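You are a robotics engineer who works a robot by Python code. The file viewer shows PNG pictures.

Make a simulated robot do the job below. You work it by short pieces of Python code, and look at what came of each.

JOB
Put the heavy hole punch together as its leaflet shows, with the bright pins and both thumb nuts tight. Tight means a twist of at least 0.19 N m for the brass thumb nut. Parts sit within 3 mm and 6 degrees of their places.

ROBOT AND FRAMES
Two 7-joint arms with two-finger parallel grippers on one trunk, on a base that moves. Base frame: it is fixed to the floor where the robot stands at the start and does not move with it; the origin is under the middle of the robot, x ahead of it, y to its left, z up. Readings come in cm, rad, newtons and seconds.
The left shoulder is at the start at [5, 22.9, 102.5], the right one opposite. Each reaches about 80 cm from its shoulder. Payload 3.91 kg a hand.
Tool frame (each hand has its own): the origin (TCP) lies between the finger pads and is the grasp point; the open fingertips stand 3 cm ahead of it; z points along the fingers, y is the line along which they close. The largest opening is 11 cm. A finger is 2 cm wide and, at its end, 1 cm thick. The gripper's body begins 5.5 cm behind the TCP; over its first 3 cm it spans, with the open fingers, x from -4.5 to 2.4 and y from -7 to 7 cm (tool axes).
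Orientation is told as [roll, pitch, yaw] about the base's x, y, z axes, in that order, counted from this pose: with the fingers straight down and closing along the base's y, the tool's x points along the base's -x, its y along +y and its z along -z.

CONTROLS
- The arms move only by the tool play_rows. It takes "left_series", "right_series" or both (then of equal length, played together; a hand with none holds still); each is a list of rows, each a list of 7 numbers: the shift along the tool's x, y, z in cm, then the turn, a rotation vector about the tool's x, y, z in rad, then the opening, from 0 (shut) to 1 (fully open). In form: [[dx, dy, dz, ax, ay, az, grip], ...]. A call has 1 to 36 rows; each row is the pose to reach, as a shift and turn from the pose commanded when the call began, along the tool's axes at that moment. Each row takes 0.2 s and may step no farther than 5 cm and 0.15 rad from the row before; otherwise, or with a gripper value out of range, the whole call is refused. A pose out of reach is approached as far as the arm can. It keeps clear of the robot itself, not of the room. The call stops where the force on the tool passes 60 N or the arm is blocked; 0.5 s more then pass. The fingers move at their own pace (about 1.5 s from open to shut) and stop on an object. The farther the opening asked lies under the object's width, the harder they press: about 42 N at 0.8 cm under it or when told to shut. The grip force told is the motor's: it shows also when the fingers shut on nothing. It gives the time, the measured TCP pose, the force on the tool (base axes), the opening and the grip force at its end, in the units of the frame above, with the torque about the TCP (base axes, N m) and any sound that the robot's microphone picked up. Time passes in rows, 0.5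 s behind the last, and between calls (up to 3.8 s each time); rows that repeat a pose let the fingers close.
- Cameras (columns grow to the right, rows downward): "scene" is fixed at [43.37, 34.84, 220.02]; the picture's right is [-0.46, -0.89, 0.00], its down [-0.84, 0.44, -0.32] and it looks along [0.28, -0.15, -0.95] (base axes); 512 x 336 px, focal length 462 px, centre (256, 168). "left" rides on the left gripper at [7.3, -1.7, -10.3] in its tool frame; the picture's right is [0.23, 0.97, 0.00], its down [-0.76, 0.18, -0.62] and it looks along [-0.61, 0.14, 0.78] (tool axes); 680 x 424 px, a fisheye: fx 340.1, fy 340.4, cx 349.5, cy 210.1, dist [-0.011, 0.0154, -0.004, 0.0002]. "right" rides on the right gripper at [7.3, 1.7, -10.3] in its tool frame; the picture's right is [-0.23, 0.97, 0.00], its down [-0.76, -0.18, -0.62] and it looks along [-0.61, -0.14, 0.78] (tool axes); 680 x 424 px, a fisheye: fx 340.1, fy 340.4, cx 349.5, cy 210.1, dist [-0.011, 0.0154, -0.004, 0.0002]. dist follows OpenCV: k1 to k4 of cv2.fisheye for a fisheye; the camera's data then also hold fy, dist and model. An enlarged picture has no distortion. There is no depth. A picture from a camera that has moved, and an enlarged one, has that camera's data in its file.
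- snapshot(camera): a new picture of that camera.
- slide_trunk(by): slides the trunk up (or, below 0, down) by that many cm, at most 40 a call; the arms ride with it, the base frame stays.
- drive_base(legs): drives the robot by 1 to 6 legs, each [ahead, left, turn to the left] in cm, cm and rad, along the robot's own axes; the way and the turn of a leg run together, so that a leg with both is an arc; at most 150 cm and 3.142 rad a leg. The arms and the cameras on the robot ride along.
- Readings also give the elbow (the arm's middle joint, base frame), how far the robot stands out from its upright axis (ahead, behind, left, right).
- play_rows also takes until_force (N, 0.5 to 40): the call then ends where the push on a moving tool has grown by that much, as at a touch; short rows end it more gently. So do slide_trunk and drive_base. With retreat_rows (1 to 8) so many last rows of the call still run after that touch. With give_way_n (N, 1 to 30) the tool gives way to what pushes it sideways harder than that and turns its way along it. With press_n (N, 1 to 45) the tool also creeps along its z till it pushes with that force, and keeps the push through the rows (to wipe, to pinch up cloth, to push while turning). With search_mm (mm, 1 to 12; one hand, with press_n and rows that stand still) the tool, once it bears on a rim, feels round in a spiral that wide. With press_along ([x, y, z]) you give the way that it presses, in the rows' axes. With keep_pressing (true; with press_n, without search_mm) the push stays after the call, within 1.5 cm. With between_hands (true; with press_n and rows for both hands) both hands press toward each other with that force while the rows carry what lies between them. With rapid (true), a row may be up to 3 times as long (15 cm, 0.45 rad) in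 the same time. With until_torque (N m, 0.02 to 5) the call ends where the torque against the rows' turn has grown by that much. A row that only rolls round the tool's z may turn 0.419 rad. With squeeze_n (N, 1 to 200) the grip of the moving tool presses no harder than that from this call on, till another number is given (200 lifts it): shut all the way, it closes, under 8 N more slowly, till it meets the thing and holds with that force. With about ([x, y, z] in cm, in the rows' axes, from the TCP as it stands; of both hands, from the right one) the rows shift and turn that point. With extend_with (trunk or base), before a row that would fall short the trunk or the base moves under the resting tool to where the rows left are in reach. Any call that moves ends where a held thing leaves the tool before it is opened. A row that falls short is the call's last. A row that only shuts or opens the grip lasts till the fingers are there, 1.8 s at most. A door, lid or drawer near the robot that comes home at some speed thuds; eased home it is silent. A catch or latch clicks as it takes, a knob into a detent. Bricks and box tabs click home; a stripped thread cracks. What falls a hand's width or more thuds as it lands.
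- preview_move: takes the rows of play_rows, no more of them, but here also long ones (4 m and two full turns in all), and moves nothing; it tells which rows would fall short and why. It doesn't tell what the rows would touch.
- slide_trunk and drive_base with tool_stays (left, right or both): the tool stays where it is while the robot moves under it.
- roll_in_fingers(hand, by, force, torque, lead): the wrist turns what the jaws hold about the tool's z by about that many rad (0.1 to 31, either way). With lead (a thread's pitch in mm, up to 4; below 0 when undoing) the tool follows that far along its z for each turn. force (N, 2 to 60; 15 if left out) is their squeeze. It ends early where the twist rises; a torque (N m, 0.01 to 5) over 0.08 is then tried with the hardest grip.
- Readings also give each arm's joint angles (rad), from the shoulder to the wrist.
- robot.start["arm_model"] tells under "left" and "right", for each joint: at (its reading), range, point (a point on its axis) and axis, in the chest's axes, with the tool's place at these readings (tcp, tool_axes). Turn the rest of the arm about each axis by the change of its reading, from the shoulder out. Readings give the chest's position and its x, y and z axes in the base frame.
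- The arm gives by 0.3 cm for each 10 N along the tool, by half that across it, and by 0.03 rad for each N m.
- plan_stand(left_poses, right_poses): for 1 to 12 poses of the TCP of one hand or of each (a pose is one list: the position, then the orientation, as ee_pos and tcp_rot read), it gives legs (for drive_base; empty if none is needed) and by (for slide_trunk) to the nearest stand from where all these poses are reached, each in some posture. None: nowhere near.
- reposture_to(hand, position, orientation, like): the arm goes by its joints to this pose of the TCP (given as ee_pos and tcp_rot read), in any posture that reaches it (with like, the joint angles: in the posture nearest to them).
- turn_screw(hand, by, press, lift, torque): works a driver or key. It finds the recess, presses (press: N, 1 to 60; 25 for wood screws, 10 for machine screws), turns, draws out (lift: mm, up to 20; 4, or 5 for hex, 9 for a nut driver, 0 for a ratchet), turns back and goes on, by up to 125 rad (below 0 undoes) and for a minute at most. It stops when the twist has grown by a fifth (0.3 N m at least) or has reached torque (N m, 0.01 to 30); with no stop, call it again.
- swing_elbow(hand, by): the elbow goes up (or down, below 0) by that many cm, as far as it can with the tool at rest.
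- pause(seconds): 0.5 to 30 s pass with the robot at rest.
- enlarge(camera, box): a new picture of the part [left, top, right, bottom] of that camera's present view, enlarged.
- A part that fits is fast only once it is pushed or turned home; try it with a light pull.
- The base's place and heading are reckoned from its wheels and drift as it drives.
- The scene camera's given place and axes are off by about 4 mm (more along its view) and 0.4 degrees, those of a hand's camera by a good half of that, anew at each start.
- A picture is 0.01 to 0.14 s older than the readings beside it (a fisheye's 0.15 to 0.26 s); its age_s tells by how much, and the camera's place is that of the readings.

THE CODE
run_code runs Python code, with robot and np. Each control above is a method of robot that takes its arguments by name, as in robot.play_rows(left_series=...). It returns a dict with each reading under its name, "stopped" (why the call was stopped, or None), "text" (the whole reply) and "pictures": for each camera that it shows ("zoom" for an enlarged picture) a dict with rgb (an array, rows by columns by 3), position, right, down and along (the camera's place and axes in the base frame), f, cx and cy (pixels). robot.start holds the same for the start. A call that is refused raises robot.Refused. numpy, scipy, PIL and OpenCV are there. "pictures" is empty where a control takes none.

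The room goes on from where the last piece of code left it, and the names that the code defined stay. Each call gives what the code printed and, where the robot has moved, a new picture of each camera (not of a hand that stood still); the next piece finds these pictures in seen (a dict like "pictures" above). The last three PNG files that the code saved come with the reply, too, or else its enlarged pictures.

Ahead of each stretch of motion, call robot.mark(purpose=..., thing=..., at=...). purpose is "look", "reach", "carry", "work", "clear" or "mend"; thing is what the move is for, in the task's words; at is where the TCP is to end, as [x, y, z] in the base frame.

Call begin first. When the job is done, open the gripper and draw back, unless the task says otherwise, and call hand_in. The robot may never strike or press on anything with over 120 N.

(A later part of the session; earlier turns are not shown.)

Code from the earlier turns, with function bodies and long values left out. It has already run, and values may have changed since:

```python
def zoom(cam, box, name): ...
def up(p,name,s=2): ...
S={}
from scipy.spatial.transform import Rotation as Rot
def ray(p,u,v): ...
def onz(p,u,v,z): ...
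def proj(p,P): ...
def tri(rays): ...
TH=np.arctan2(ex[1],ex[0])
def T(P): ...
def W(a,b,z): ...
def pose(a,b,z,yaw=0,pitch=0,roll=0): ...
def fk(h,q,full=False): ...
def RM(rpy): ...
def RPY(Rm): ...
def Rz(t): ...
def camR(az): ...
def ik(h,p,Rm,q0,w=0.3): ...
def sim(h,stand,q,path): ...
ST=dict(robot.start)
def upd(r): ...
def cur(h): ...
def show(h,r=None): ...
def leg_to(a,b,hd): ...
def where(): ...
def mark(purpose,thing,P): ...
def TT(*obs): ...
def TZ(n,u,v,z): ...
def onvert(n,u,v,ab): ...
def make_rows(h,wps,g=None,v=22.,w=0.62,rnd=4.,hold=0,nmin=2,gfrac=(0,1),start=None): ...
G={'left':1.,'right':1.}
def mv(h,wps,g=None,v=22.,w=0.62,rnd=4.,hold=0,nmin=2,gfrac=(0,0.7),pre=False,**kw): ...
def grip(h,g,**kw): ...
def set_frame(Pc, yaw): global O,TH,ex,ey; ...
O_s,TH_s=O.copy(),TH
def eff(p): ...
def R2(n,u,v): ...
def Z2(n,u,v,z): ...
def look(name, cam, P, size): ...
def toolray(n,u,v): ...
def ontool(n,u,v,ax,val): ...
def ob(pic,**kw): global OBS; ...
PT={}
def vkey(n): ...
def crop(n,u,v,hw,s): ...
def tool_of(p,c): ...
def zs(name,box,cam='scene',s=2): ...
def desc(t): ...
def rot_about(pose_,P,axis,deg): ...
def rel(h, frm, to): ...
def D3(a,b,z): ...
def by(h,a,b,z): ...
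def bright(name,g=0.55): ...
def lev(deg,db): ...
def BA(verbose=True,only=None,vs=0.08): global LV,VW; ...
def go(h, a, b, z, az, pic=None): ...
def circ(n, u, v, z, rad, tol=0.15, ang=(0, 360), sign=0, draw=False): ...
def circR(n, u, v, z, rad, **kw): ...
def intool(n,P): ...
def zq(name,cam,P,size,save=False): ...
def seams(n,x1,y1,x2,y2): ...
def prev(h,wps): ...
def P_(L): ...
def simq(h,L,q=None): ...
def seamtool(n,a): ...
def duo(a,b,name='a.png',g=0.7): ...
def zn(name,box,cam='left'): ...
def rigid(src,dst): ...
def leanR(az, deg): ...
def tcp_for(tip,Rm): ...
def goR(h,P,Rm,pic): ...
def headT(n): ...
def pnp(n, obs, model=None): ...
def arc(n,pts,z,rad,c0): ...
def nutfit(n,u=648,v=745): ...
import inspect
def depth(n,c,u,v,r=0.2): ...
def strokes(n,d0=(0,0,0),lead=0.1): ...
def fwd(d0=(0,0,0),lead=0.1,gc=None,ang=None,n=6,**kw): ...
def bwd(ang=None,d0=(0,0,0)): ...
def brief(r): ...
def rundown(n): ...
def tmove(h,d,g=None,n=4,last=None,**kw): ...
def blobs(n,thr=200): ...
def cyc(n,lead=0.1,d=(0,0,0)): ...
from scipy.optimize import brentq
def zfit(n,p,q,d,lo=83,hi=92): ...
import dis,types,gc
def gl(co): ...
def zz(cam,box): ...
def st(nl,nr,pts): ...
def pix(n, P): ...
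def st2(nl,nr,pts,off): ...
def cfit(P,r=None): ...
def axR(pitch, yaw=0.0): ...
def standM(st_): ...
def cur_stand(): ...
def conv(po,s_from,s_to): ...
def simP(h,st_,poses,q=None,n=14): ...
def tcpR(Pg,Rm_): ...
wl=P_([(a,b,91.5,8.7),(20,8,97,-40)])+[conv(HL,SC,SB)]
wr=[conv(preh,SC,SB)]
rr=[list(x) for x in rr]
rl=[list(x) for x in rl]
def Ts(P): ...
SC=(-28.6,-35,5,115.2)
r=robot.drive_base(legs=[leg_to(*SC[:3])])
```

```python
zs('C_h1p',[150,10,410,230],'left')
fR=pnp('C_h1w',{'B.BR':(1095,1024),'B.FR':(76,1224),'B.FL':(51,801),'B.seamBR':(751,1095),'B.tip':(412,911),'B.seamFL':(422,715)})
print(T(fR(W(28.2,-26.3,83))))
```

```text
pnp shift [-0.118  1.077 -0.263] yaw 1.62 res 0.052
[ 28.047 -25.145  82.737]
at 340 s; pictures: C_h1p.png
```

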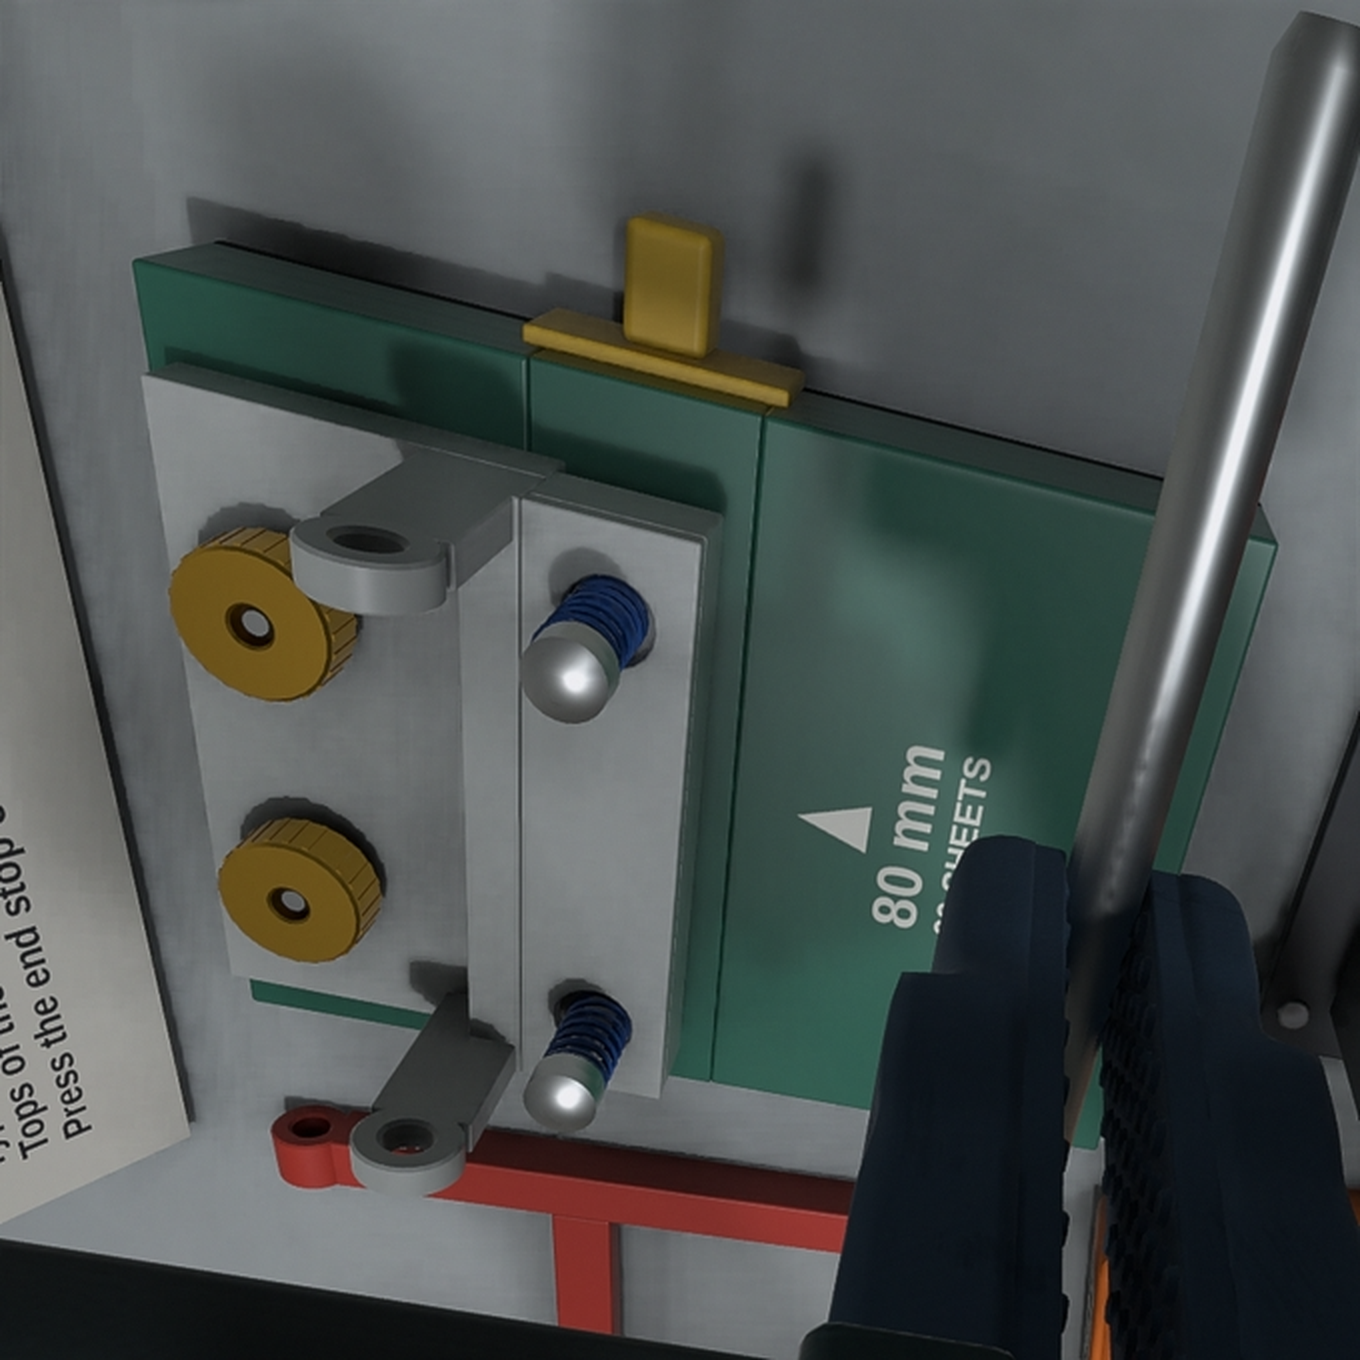

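```python
fL=pnp('C_h1p',{'B.BR':(134,262),'B.FR':(1277,544),'B.seamFR':(765,417),'B.seamBR':(528,358),'B.tip':(798,817),'B.seamFL':(712,1081),'B.studR':(256,624),'B.studL':(293,901),'B.BL':(253,1000),'B.FL':(1098,1149)})
print(T(fL(W(28.2,-26.3,83))))
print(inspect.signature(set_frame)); dis.dis(set_frame)
pts={'earRout':((364,541),(776,762)),'earLin':((409,1137),(631,449)),'tip':((798,817),(412,911)),'BR':((134,262),(1095,1024)),'FR':((1277,544),(76,1224)),'HFR':((703,543),(545,975)),'HFL':((659,1097),(450,636)),'HBR':((143,375),(1052,930)),'eyeRout':((309,1128),(790,575))}
for k,(l,r_) in pts.items(): print(k,TT(('C_h1p',*l),('C_h1w',*r_)))
print('axle end',TT(('C_h1l',773,248),('C_h1',612,980)))
print(ontool('C_h1l',773,248,2,2.67),ontool('C_h1l',773,248,1,0.0),ontool('C_h1l',537,1115,2,2.67))
```

```text
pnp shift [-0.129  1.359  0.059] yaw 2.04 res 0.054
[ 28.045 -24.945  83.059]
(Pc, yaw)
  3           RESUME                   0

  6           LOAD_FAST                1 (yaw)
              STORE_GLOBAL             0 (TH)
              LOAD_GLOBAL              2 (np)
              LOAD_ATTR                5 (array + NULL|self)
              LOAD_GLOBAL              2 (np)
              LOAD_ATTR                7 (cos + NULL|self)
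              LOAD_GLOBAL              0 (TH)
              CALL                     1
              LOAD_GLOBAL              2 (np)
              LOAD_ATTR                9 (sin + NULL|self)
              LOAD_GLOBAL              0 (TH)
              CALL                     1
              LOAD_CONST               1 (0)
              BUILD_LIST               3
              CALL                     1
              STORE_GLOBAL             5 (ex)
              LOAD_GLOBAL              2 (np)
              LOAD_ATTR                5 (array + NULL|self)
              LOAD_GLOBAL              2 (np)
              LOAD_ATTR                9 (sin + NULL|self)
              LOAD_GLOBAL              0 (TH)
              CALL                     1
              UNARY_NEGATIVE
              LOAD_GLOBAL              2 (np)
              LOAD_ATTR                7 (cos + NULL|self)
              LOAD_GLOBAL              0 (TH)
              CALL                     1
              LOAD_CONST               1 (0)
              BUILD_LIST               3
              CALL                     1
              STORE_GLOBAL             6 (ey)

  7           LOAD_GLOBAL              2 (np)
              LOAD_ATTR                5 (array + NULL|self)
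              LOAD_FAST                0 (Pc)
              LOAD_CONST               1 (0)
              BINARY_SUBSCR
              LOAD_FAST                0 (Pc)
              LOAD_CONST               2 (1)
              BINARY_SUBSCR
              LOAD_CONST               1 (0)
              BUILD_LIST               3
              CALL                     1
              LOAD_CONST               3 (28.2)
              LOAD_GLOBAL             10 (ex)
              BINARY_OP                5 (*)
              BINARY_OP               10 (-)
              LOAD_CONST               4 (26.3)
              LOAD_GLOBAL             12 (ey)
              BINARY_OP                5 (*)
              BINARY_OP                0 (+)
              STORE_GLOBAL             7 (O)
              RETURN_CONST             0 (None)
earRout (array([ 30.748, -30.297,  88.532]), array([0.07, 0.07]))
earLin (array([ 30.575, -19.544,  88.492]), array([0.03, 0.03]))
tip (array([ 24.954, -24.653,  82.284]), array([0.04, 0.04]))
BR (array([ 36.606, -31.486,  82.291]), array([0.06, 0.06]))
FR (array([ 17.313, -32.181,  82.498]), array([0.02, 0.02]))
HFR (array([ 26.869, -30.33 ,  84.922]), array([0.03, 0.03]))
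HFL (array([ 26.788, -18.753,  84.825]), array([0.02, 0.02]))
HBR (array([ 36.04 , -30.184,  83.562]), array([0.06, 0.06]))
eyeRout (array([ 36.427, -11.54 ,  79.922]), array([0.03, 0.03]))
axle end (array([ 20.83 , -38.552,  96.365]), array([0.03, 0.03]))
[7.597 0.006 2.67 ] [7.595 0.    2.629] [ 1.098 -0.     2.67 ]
at 340 s; pictures: none, as the robot has not moved
```

```python
MC={k[2:]:fL(v) for k,v in PT.items() if k.startswith('B.')}
Pc=fL(W(28.2,-26.3,83)); set_frame(Pc,TH+np.radians(1.9))
where(); show('left'); show('right')
print({k:np.round(T(v),2).tolist() for k,v in MC.items()})
lp,lR=S['C_h1l']['tool']
for x_ in (7.6,1.0,-6.0):
    P=lp+lR@np.array([x_,0,2.65]); print(x_,intool('C_h1',P),pix('C_h1',P))
e1=intool('C_h1',lp+lR@np.array([7.6,0,2.65])); e2=intool('C_h1',lp+lR@np.array([-6,0,2.65]))
E1=ontool('C_h1',612,980,2,e1[2]); E2=ontool('C_h1',546,170,2,e2[2]); print(E1,E2,(E2-E1)/np.linalg.norm(E2-E1),np.linalg.norm(E2-E1))
print(np.linalg.norm(ontool('C_h1',556,960,2,e1[2]+.3)-ontool('C_h1',667,955,2,e1[2]+.3)))
zs('C_h1f',[270,110,430,230],'right')
```

```text
base [-28.744 -34.711   0.   ] 4.499313279409648 chest [33.24, -19.62, 114.87] out [55.0, 29.5, 31.2, 55.6]
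left T [ 20.6  -32.1   99.28] az -90.3 lean [-0.11  0.12] w 0.64 gf 30.2 F [ 0.4  0.3 -0.3] Tq [ 0.03 -0.    0.02] q [ 1.52  0.13 -1.39  1.32 -1.66  1.73 -0.48] elb [  5.  -7. 114.] stop: None
right T [ 20.69 -48.07  97.38] az 90.0 lean [ 0.32 55.33] w 2.81 gf 0.1 F [ 0.2 -0.7  0.6] Tq [-0.01 -0.    0.01] q [ 1.2   1.08 -1.47  1.61 -0.35  0.91 -1.64] elb [ -4. -82. 109.] stop: None
{'holeR': [28.26, -30.33, 83.02], 'holeL': [28.28, -22.33, 83.03], 'tip': [25.08, -26.34, 83.06], 'FL': [17.26, -19.41, 83.03], 'FR': [17.3, -33.25, 83.03], 'BL': [36.23, -19.34, 83.03], 'seamFL': [26.39, -19.39, 83.02], 'seamBL': [30.23, -19.41, 83.03], 'seamFR': [26.39, -33.27, 83.01], 'barR1': [28.93, -13.09, 81.52], 'barR2': [30.44, -13.01, 81.51], 'card': [39.98, -12.83, 80.18], 'barL2': [30.15, -6.36, 81.52], 'hpR': [42.96, -6.77, 82.64], 'hFR': [41.3, -8.05, 82.63], 'leaf': [36.92, 6.77, 80.18], 'levOutR': [36.45, -14.27, 81.06], 'studR': [33.88, -28.95, 85.52], 'studL': [33.88, -23.74, 85.53], 'seamBR': [30.21, -33.27, 83.03], 'BR': [36.26, -33.3, 83.03], 'hpL': [44.5, 1.08, 82.65], 'hhR': [48.73, -6.48, 81.26], 'hFL': [43.45, 2.89, 82.64], 'hBR': [50.1, -9.79, 81.26], 'earLin': [47.05, 1.52, 86.05], 'hhL': [49.83, -1.33, 81.26]}
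7.6 [ 1.459 -0.173  8.372] [617.728 948.494]
1.0 [ 3.181 -0.192 14.743] [577.219 491.838]
-6.0 [ 5.008 -0.212 21.501] [547.29  154.454]
[ 1.254 -0.265  8.372] [ 4.884 -0.258 21.501] [0.266 0.001 0.964] 13.621369521936911
0.7930044315134948
at 340 s; pictures: C_h1f.png
```

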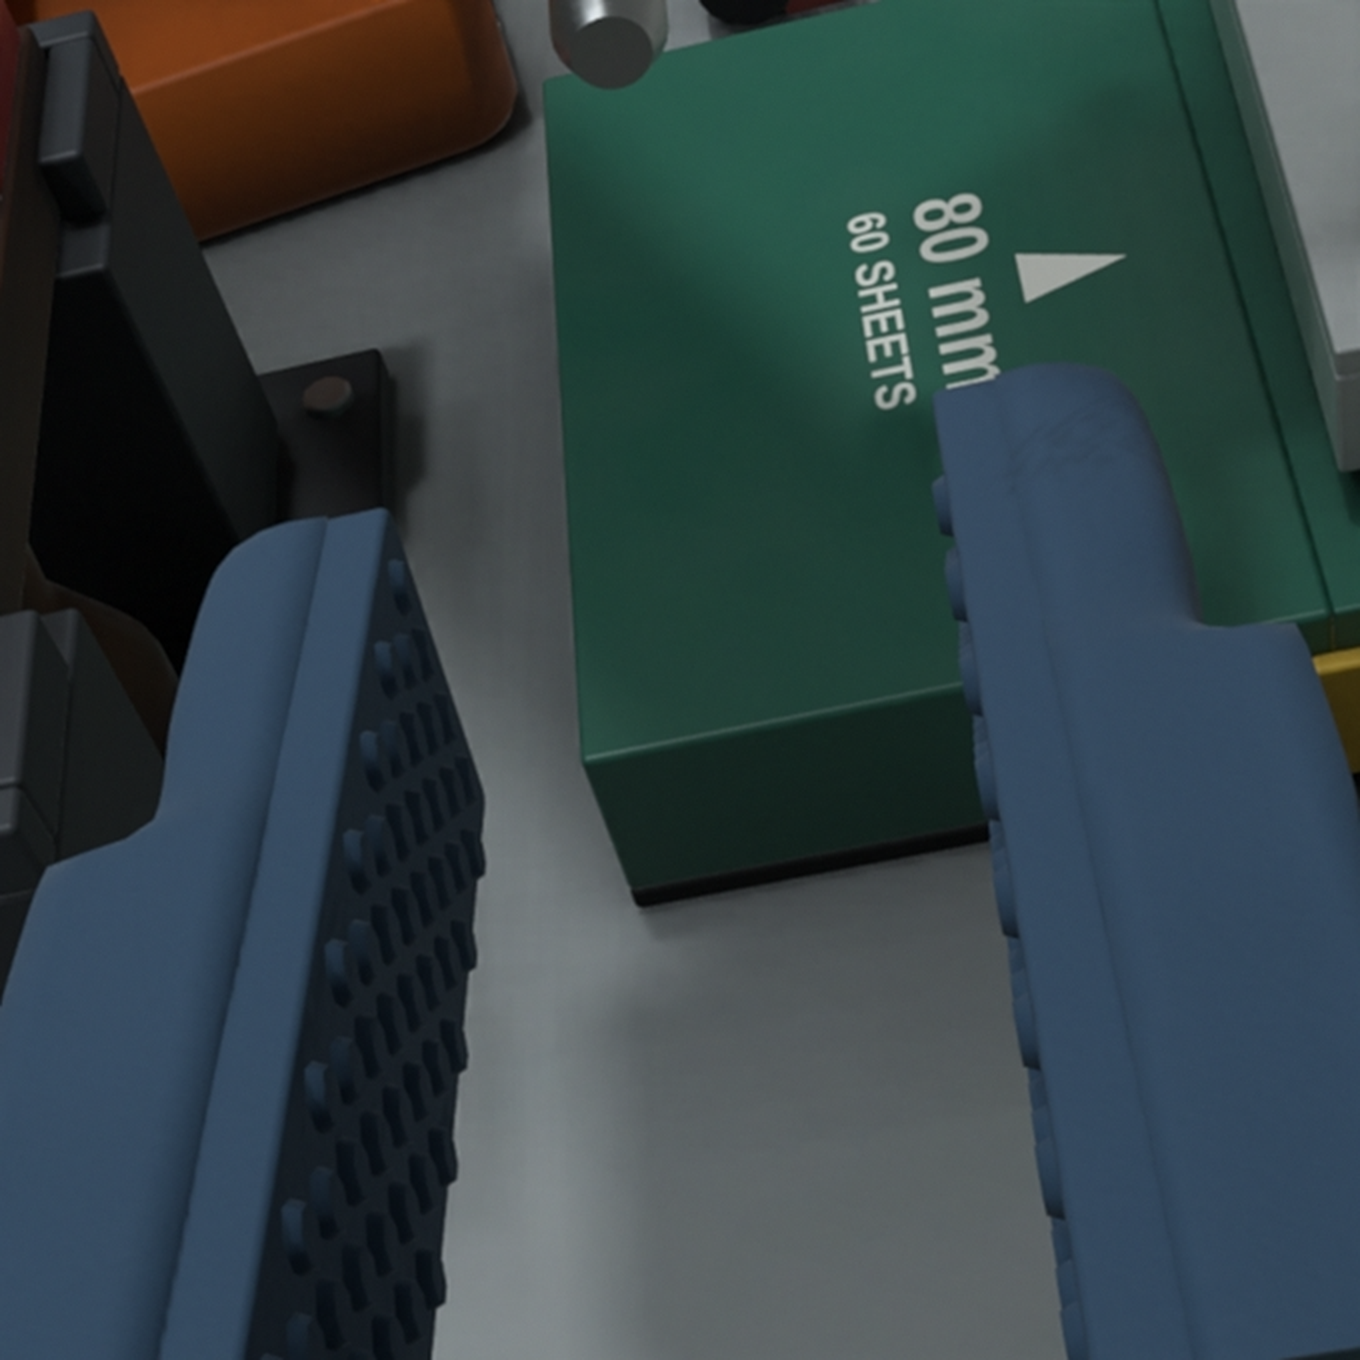

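```python
c1=ontool('C_h1f',386,510,2,2.85); c2=ontool('C_h1f',934,395,2,2.85); print(c1,c2,ontool('C_h1f',484,798,2,2.85))
yc=(c1[1]+c2[1])/2
d=E1-np.array([-0.36,yc,0.5]); print(d)
rp,rR=cur('right')
print(robot.preview_move(right_series=[[*d,0,0,0,G['right']]])['text'])
mark('reach','axle',rp+rR@d)
tmove('right',d,g=2.0,n=7)
zs('C_h2',[260,20,420,200],'right')
zs('C_h2l',[250,0,510,120],'left')
```

```text
[ 1.033 -1.459  2.85 ] [1.022 1.494 2.85 ] [-0.868 -1.449  2.85 ]
[ 1.614 -0.283  7.872]
every row is in reach
right T [ 20.42 -39.94  96.94] az 90.1 lean [ 0.39 55.36] w 2.2 gf 0.1 F [-0.3  0.   0.2] Tq [ 0.   -0.01  0.  ] q [ 1.2   0.92 -1.48  1.66 -0.43  0.71 -1.55] elb [ -1. -79. 108.] stop: None
   > right joints allow a turn about the tool's z of: [5.411, -1.745]
   > stops so far: 1
at 342 s; pictures: scene, right, C_h2.png, C_h2l.png
```

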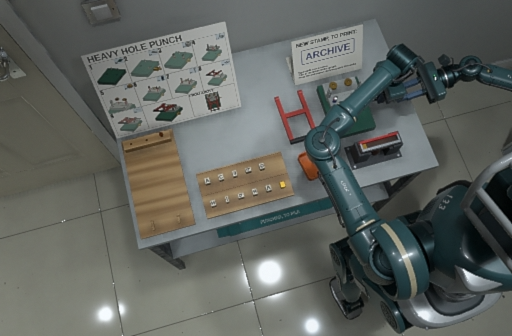

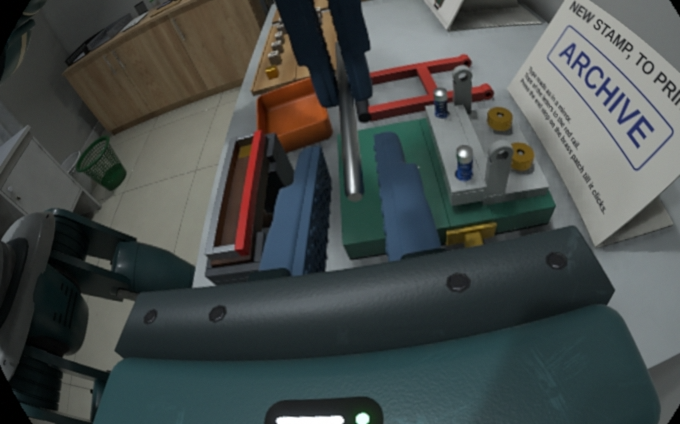

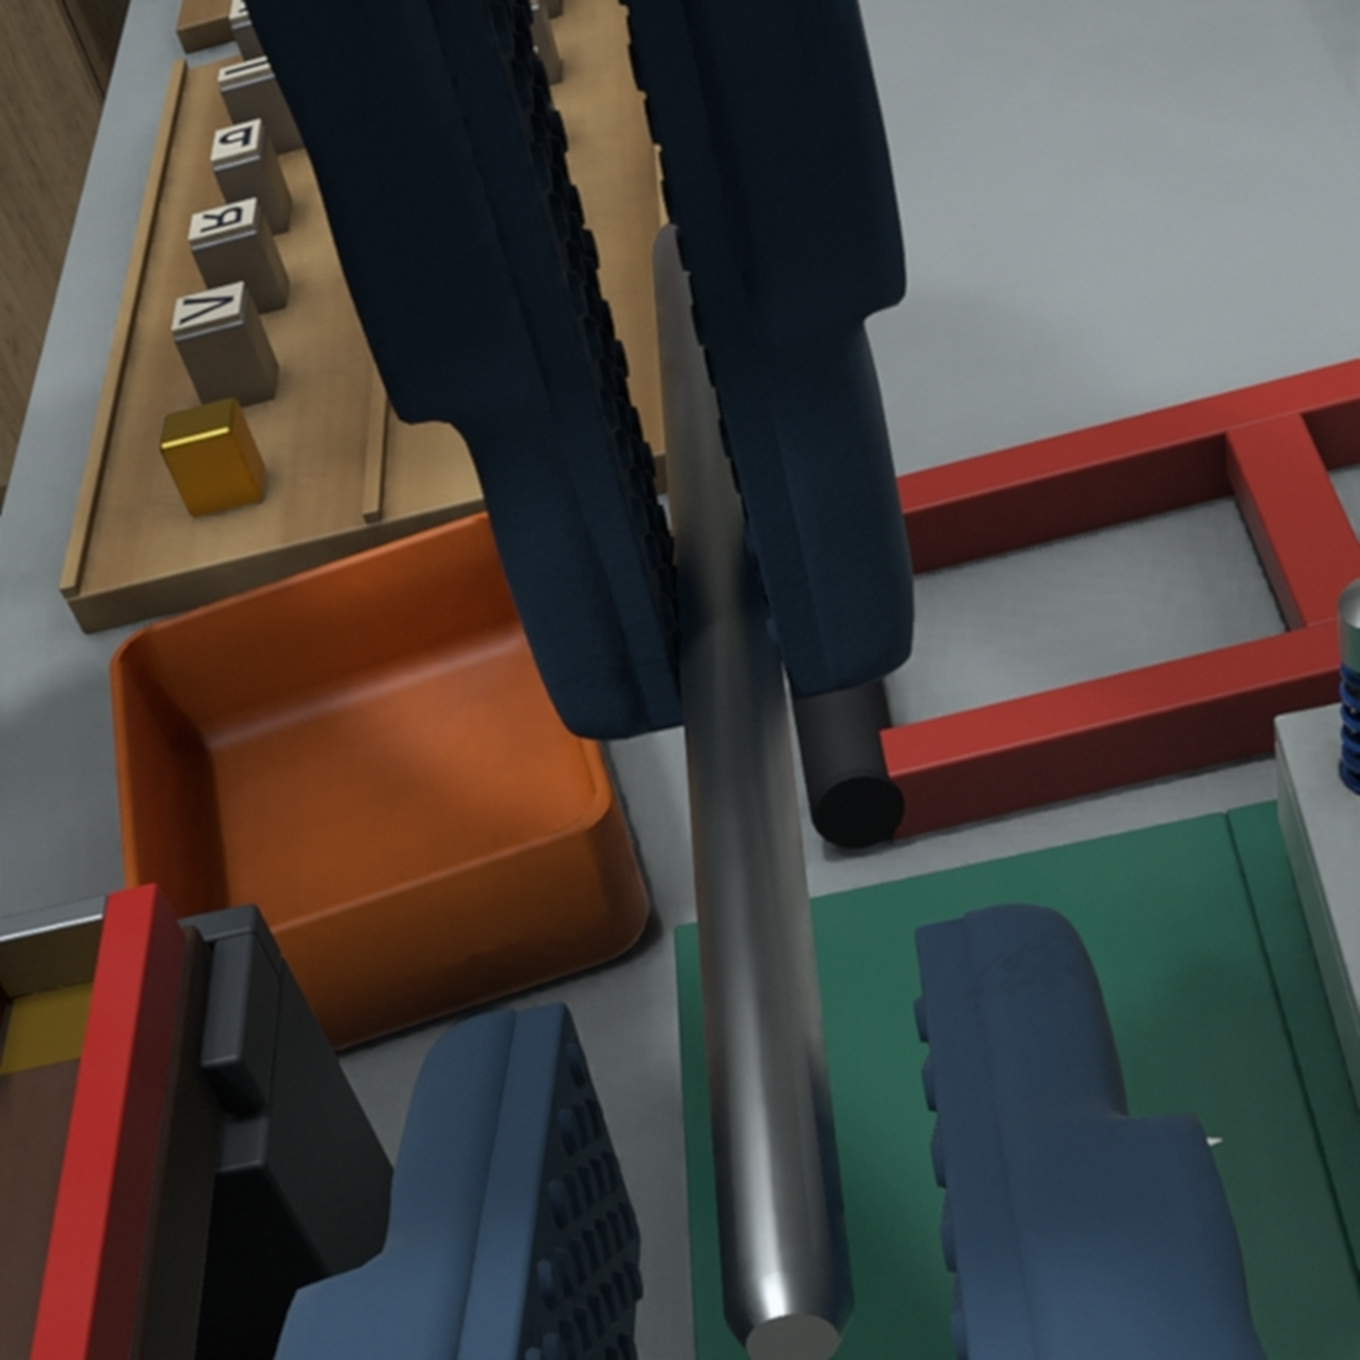

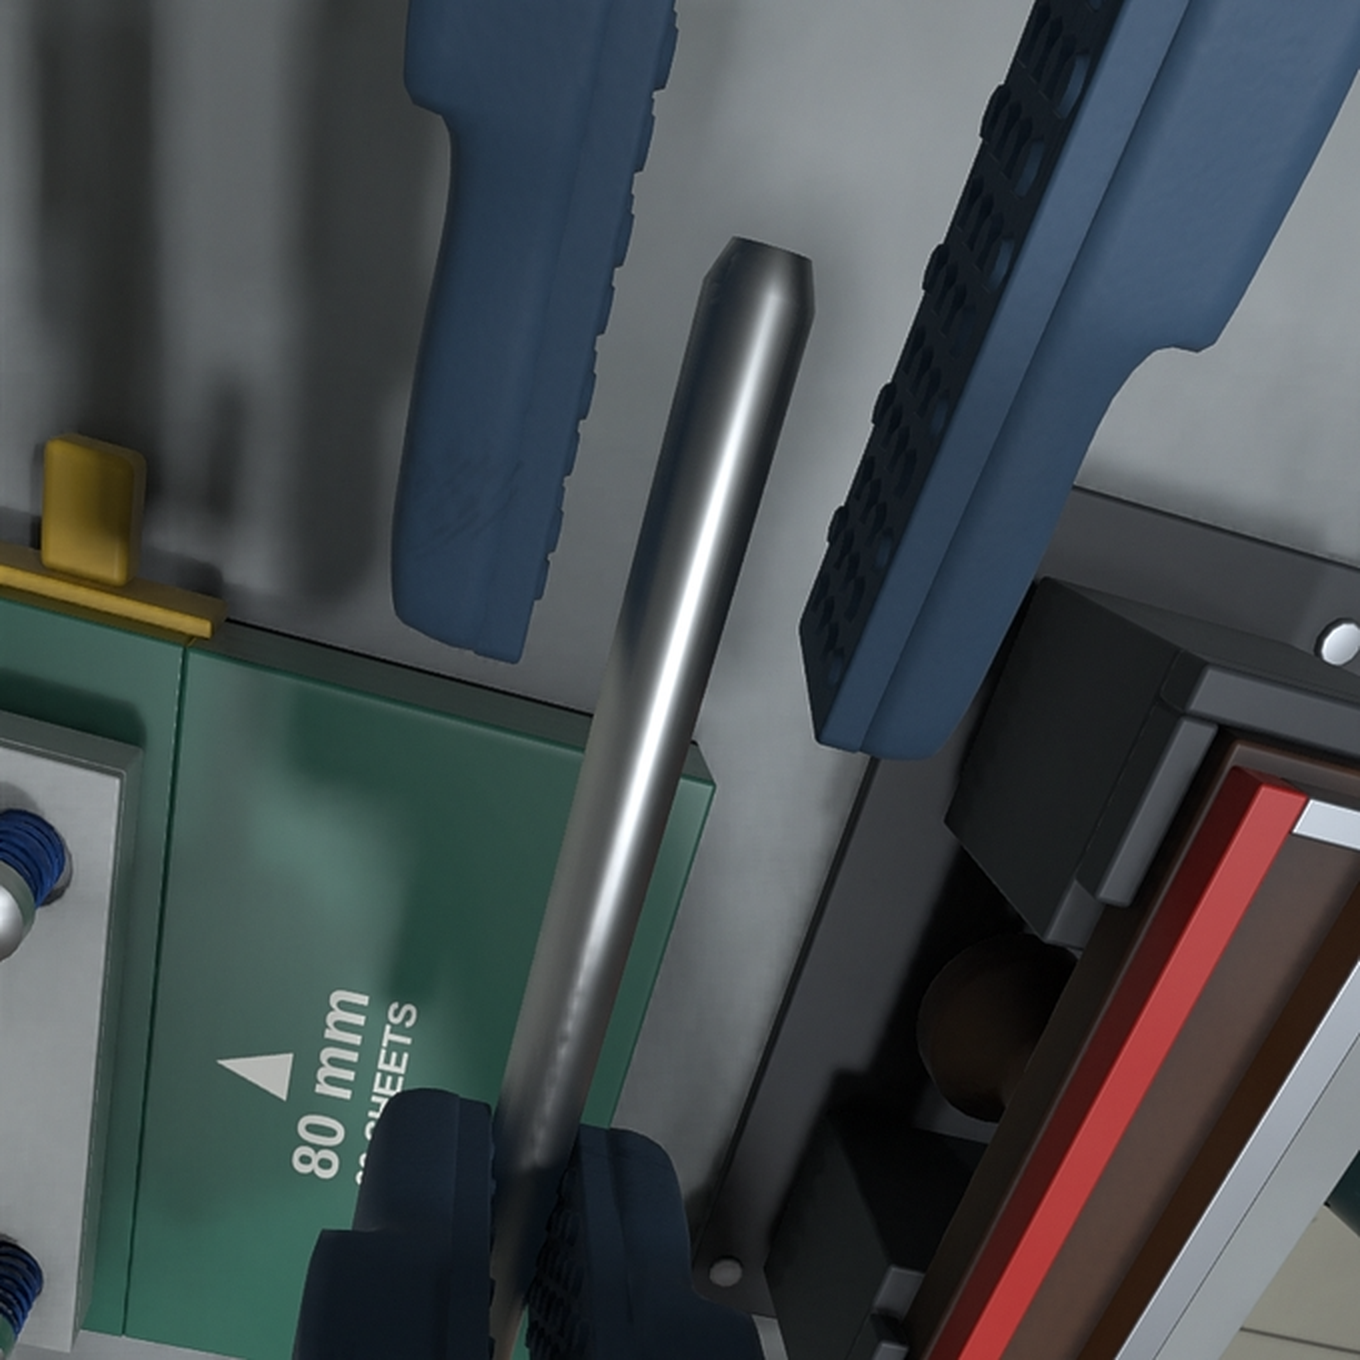

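```python
print(ontool('C_h2',793,1340,2,0.4),ontool('C_h2',793,1340,1,0.02))
r=grip('right',0)
show('left')
if 0.5<ST['right_width']<0.85:
    mark('clear','axle',cur('left')[0])
    grip('left',3.4)
zs('C_h3',[260,20,420,210],'right')
zs('C_h3l',[250,0,510,120],'left')
```

```text
[-0.222  0.062  0.4  ] [-0.434  0.02   0.69 ]
right T [ 20.45 -39.94  96.94] az 90.1 lean [ 0.5  55.33] w 0.67 gf 42.1 F [ 1.6 -0.1 -0.4] Tq [-0.02 -0.02 -0.01] q [ 1.2   0.92 -1.48  1.66 -0.43  0.71 -1.55] elb [ -1. -79. 108.] stop: None
   > right joints allow a turn about the tool's z of: [5.411, -1.745]
   > stops so far: 1
left T [ 20.57 -32.02  99.22] az -90.5 lean [-0.34  0.06] w 0.64 gf 29.8 F [-1.1  0.8 -0.5] Tq [-0.03  0.01 -0.04] q [ 1.52  0.13 -1.39  1.32 -1.66  1.73 -0.48] elb [  5.  -7. 114.] stop: None
left T [ 20.59 -32.01  99.22] az -90.5 lean [-0.34  0.06] w 3.38 gf 0.0 F [ 0.3 -0.   0.4] Tq [-0.    0.02 -0.02] q [ 1.52  0.13 -1.39  1.32 -1.66  1.73 -0.48] elb [  5.  -7. 114.] stop: None
   > left joints allow a turn about the tool's z of: [2.443, -3.491]
   > stops so far: 1
at 344 s; pictures: scene, right, left, C_h3.png, C_h3l.png
```

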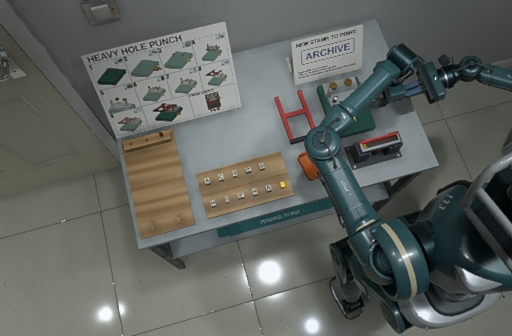

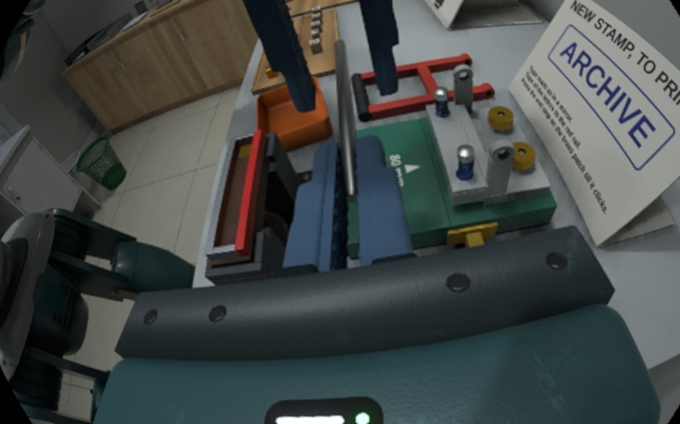

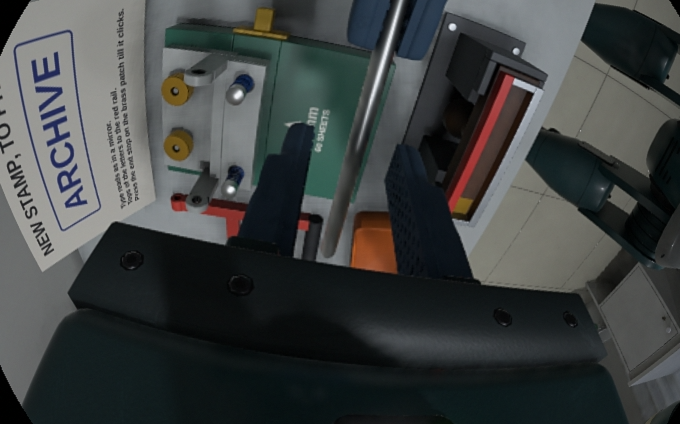

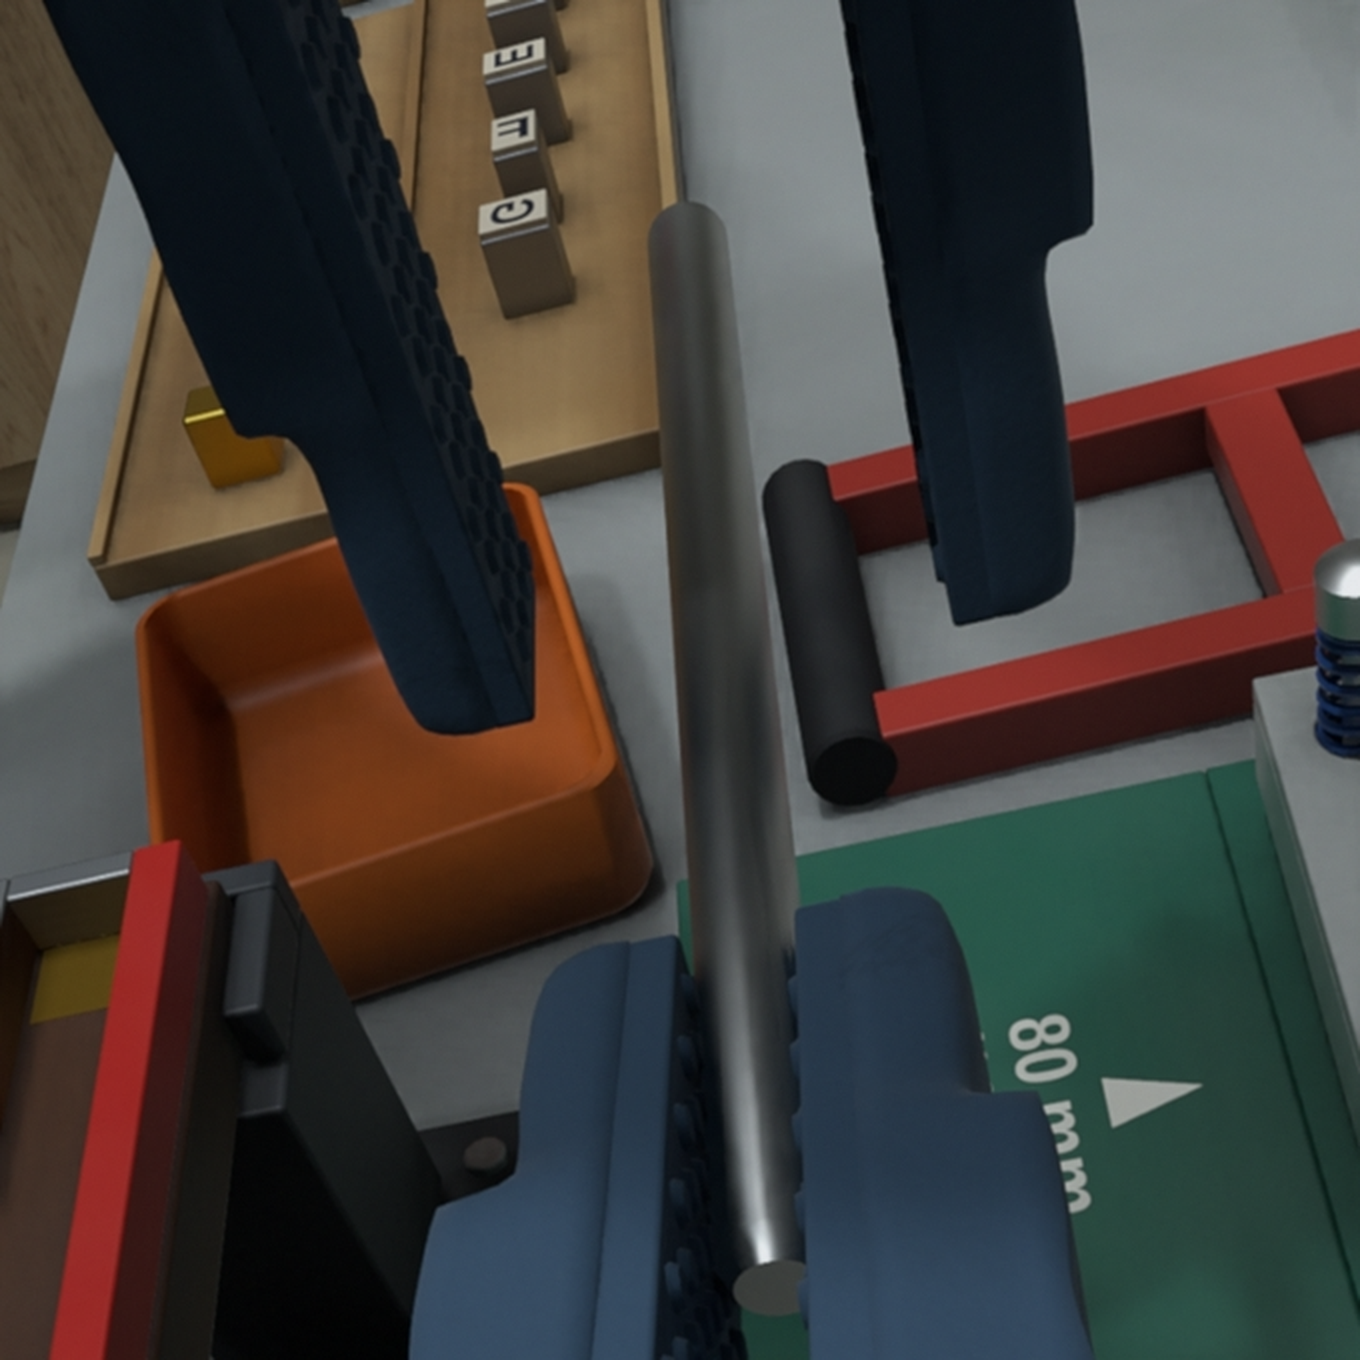

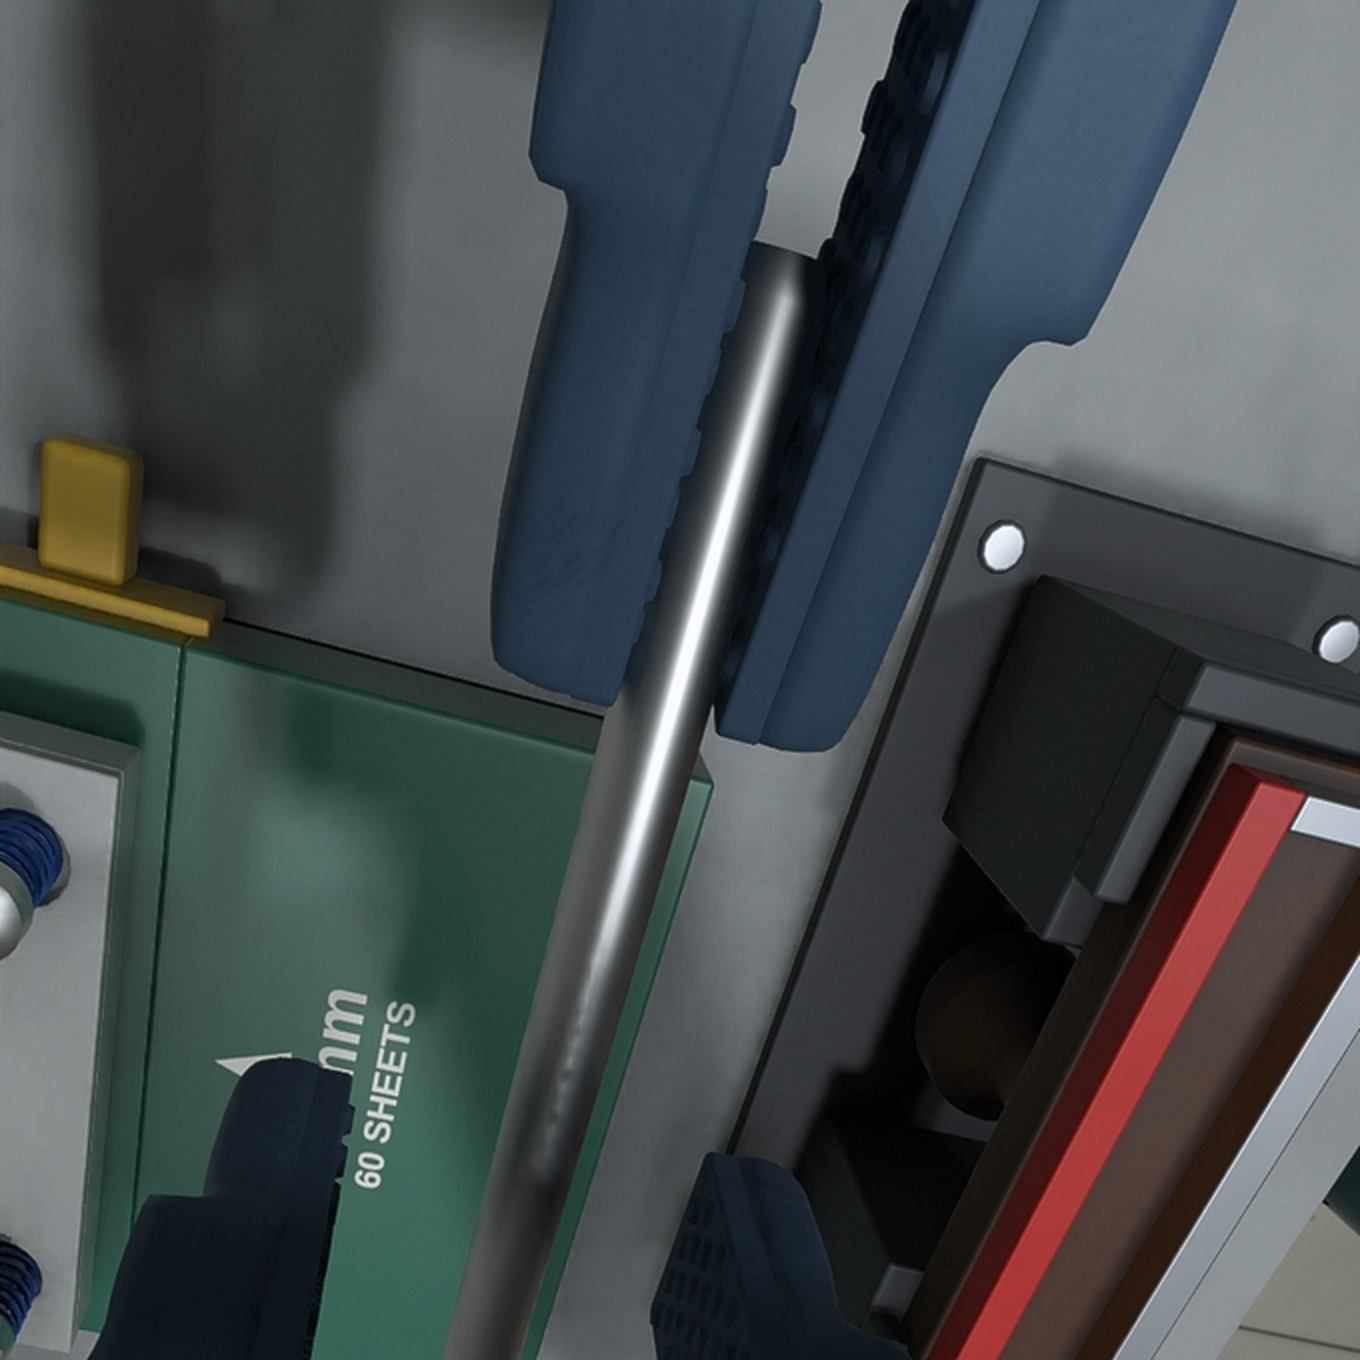

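```python
AE=ontool('C_h3',772,1288,2,0.45)
zt=brentq(lambda z_:np.linalg.norm(ontool('C_h3',688,238,2,z_)-AE)-13.3,10,16); AC=ontool('C_h3',688,238,2,zt)
AD=(AC-AE)/np.linalg.norm(AC-AE); AT=AE+13.6*AD; print(AE,AT,AD,np.degrees(np.arctan2(AD[0],AD[2])))
def axle_pose(tip,dirw=None,AD_=None,AT_=None):
    AD_=AD if AD_ is None else AD_; AT_=AT if AT_ is None else AT_
    dirw=D3(0,1,0) if dirw is None else dirw/np.linalg.norm(dirw)
    def fr(z_,y_):
        y_=y_-z_*(y_@z_); y_/=np.linalg.norm(y_); return np.column_stack([np.cross(y_,z_),y_,z_])
    Rw=fr(dirw,R15n[:,1])@fr(AD_,np.array([0,1.0,0])).T
    return (tip-Rw@AT_,Rw)
R15n=axR(15)
rp,rR=cur('right'); print(T(rp+rR@AT))
wr=[axle_pose(W(20.8,-35.5,96.5)),axle_pose(W(30.58,-35.0,88.75))]
wl=P_([(20.6,-31.5,103,-90.5),(28,-13,99,-88),(29.55,-9.72,93,-87.7),(29.55,-9.72,87.5,-87.7)])
print([desc(w_) for w_ in wr]); ok=prev('left',wl) and prev('right',wr)
rl=[list(x) for x in make_rows('left',wl,rnd=2.5,hold=1)]; rr=[list(x) for x in make_rows('right',wr,rnd=3,nmin=len(rl)-2)]
print(len(rl),len(rr))
while len(rr)<len(rl): rr.append(rr[-1])
while len(rl)<len(rr): rl.append(rl[-1])
lp,lR=cur('left')
for a_,b_ in zip(rl,rr): print(np.round(T(lp+lR@np.array(a_[:3])),1),np.round(T(rp+rR@(np.array(b_[:3])+Rot.from_rotvec(b_[3:6]).apply(AT))),1),round(a_[6]*11,1),b_[6])
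```

```text
[-0.3   -0.057  0.45 ] [ 3.365  0.039 13.547] [0.269 0.007 0.963] 15.630679262839987
[ 20.504 -25.987  96.65 ]
['[ 20.86 -49.45  96.91] az 90.40 lean [-0.39 74.36]', '[ 30.64 -48.95  89.16] az 90.40 lean [-0.39 74.36]']
every row is in reach
every row is in reach
12 10
[ 20.6 -31.8 100.8] [ 20.5 -27.1  96.6] 3.4 0.0
[ 21.  -30.4 102.5] [ 20.6 -29.2  96.6] 3.4 0.0
[ 22.4 -27.  102. ] [ 20.7 -31.9  96.6] 3.4 0.0
[ 23.9 -23.4 101.2] [ 21.  -34.2  96.3] 3.4 0.0
[ 25.3 -19.7 100.5] [ 22.3 -35.3  95.3] 3.4 0.0
[ 26.8 -16.1  99.7] [ 24.3 -35.3  93.7] 3.4 0.0
[ 28.1 -12.9  98.3] [ 26.4 -35.2  92.1] 3.4 0.0
[ 29.  -10.9  95.1] [ 28.5 -35.1  90.4] 3.4 0.0
[29.5 -9.8 91.5] [ 29.9 -35.   89.2] 3.4 0.0
[29.6 -9.7 88.7] [ 30.6 -35.   88.7] 3.4 0.0
[29.6 -9.7 87.5] [ 30.6 -35.   88.7] 3.4 0.0
[29.6 -9.7 87.5] [ 30.6 -35.   88.7] 3.4 0.0
at 344 s; pictures: scene
```

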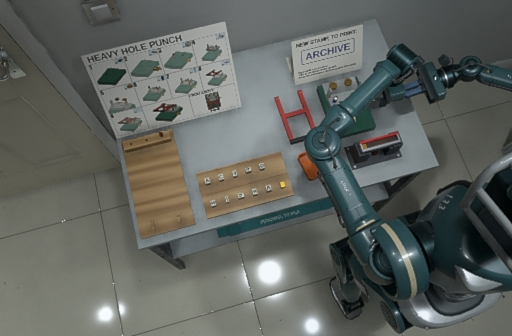

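```python
mark('reach','lever',W(29.55,-9.72,83.4))
r=robot.play_rows(left_series=rl,right_series=rr); upd(r); show('left',r); show('right',r)
zs('C_l1',[140,0,560,260],'left')
zs('C_l1r',[260,20,420,210],'right')
```

```text
left T [29.39 -9.76 87.39] az -87.8 lean [0.22 0.35] w 3.38 gf 0.1 F [-0.8  0.6 -1.2] Tq [-0.02 -0.04  0.  ] q [ 1.35  0.43 -1.44  1.   -1.76  1.5  -1.05] elb [  2.   2. 109.] stop: None
   > left joints allow a turn about the tool's z of: [1.92, -4.014]
   > right joints allow a turn about the tool's z of: [5.236, -1.222]
   > stops so far: 1
right T [ 30.64 -49.03  89.15] az 90.1 lean [-0.24 55.16] w 0.67 gf 41.8 F [ 0.1 -1.  -0.5] Tq [-0.05 -0.04 -0.03] q [ 1.13  0.67 -1.43  0.84 -0.36  1.25 -1.83] elb [  3. -72. 104.] stop: None
   > left joints allow a turn about the tool's z of: [1.92, -4.014]
   > right joints allow a turn about the tool's z of: [5.236, -1.222]
   > stops so far: 1
at 346 s; pictures: scene, right, left, C_l1.png, C_l1r.png
```

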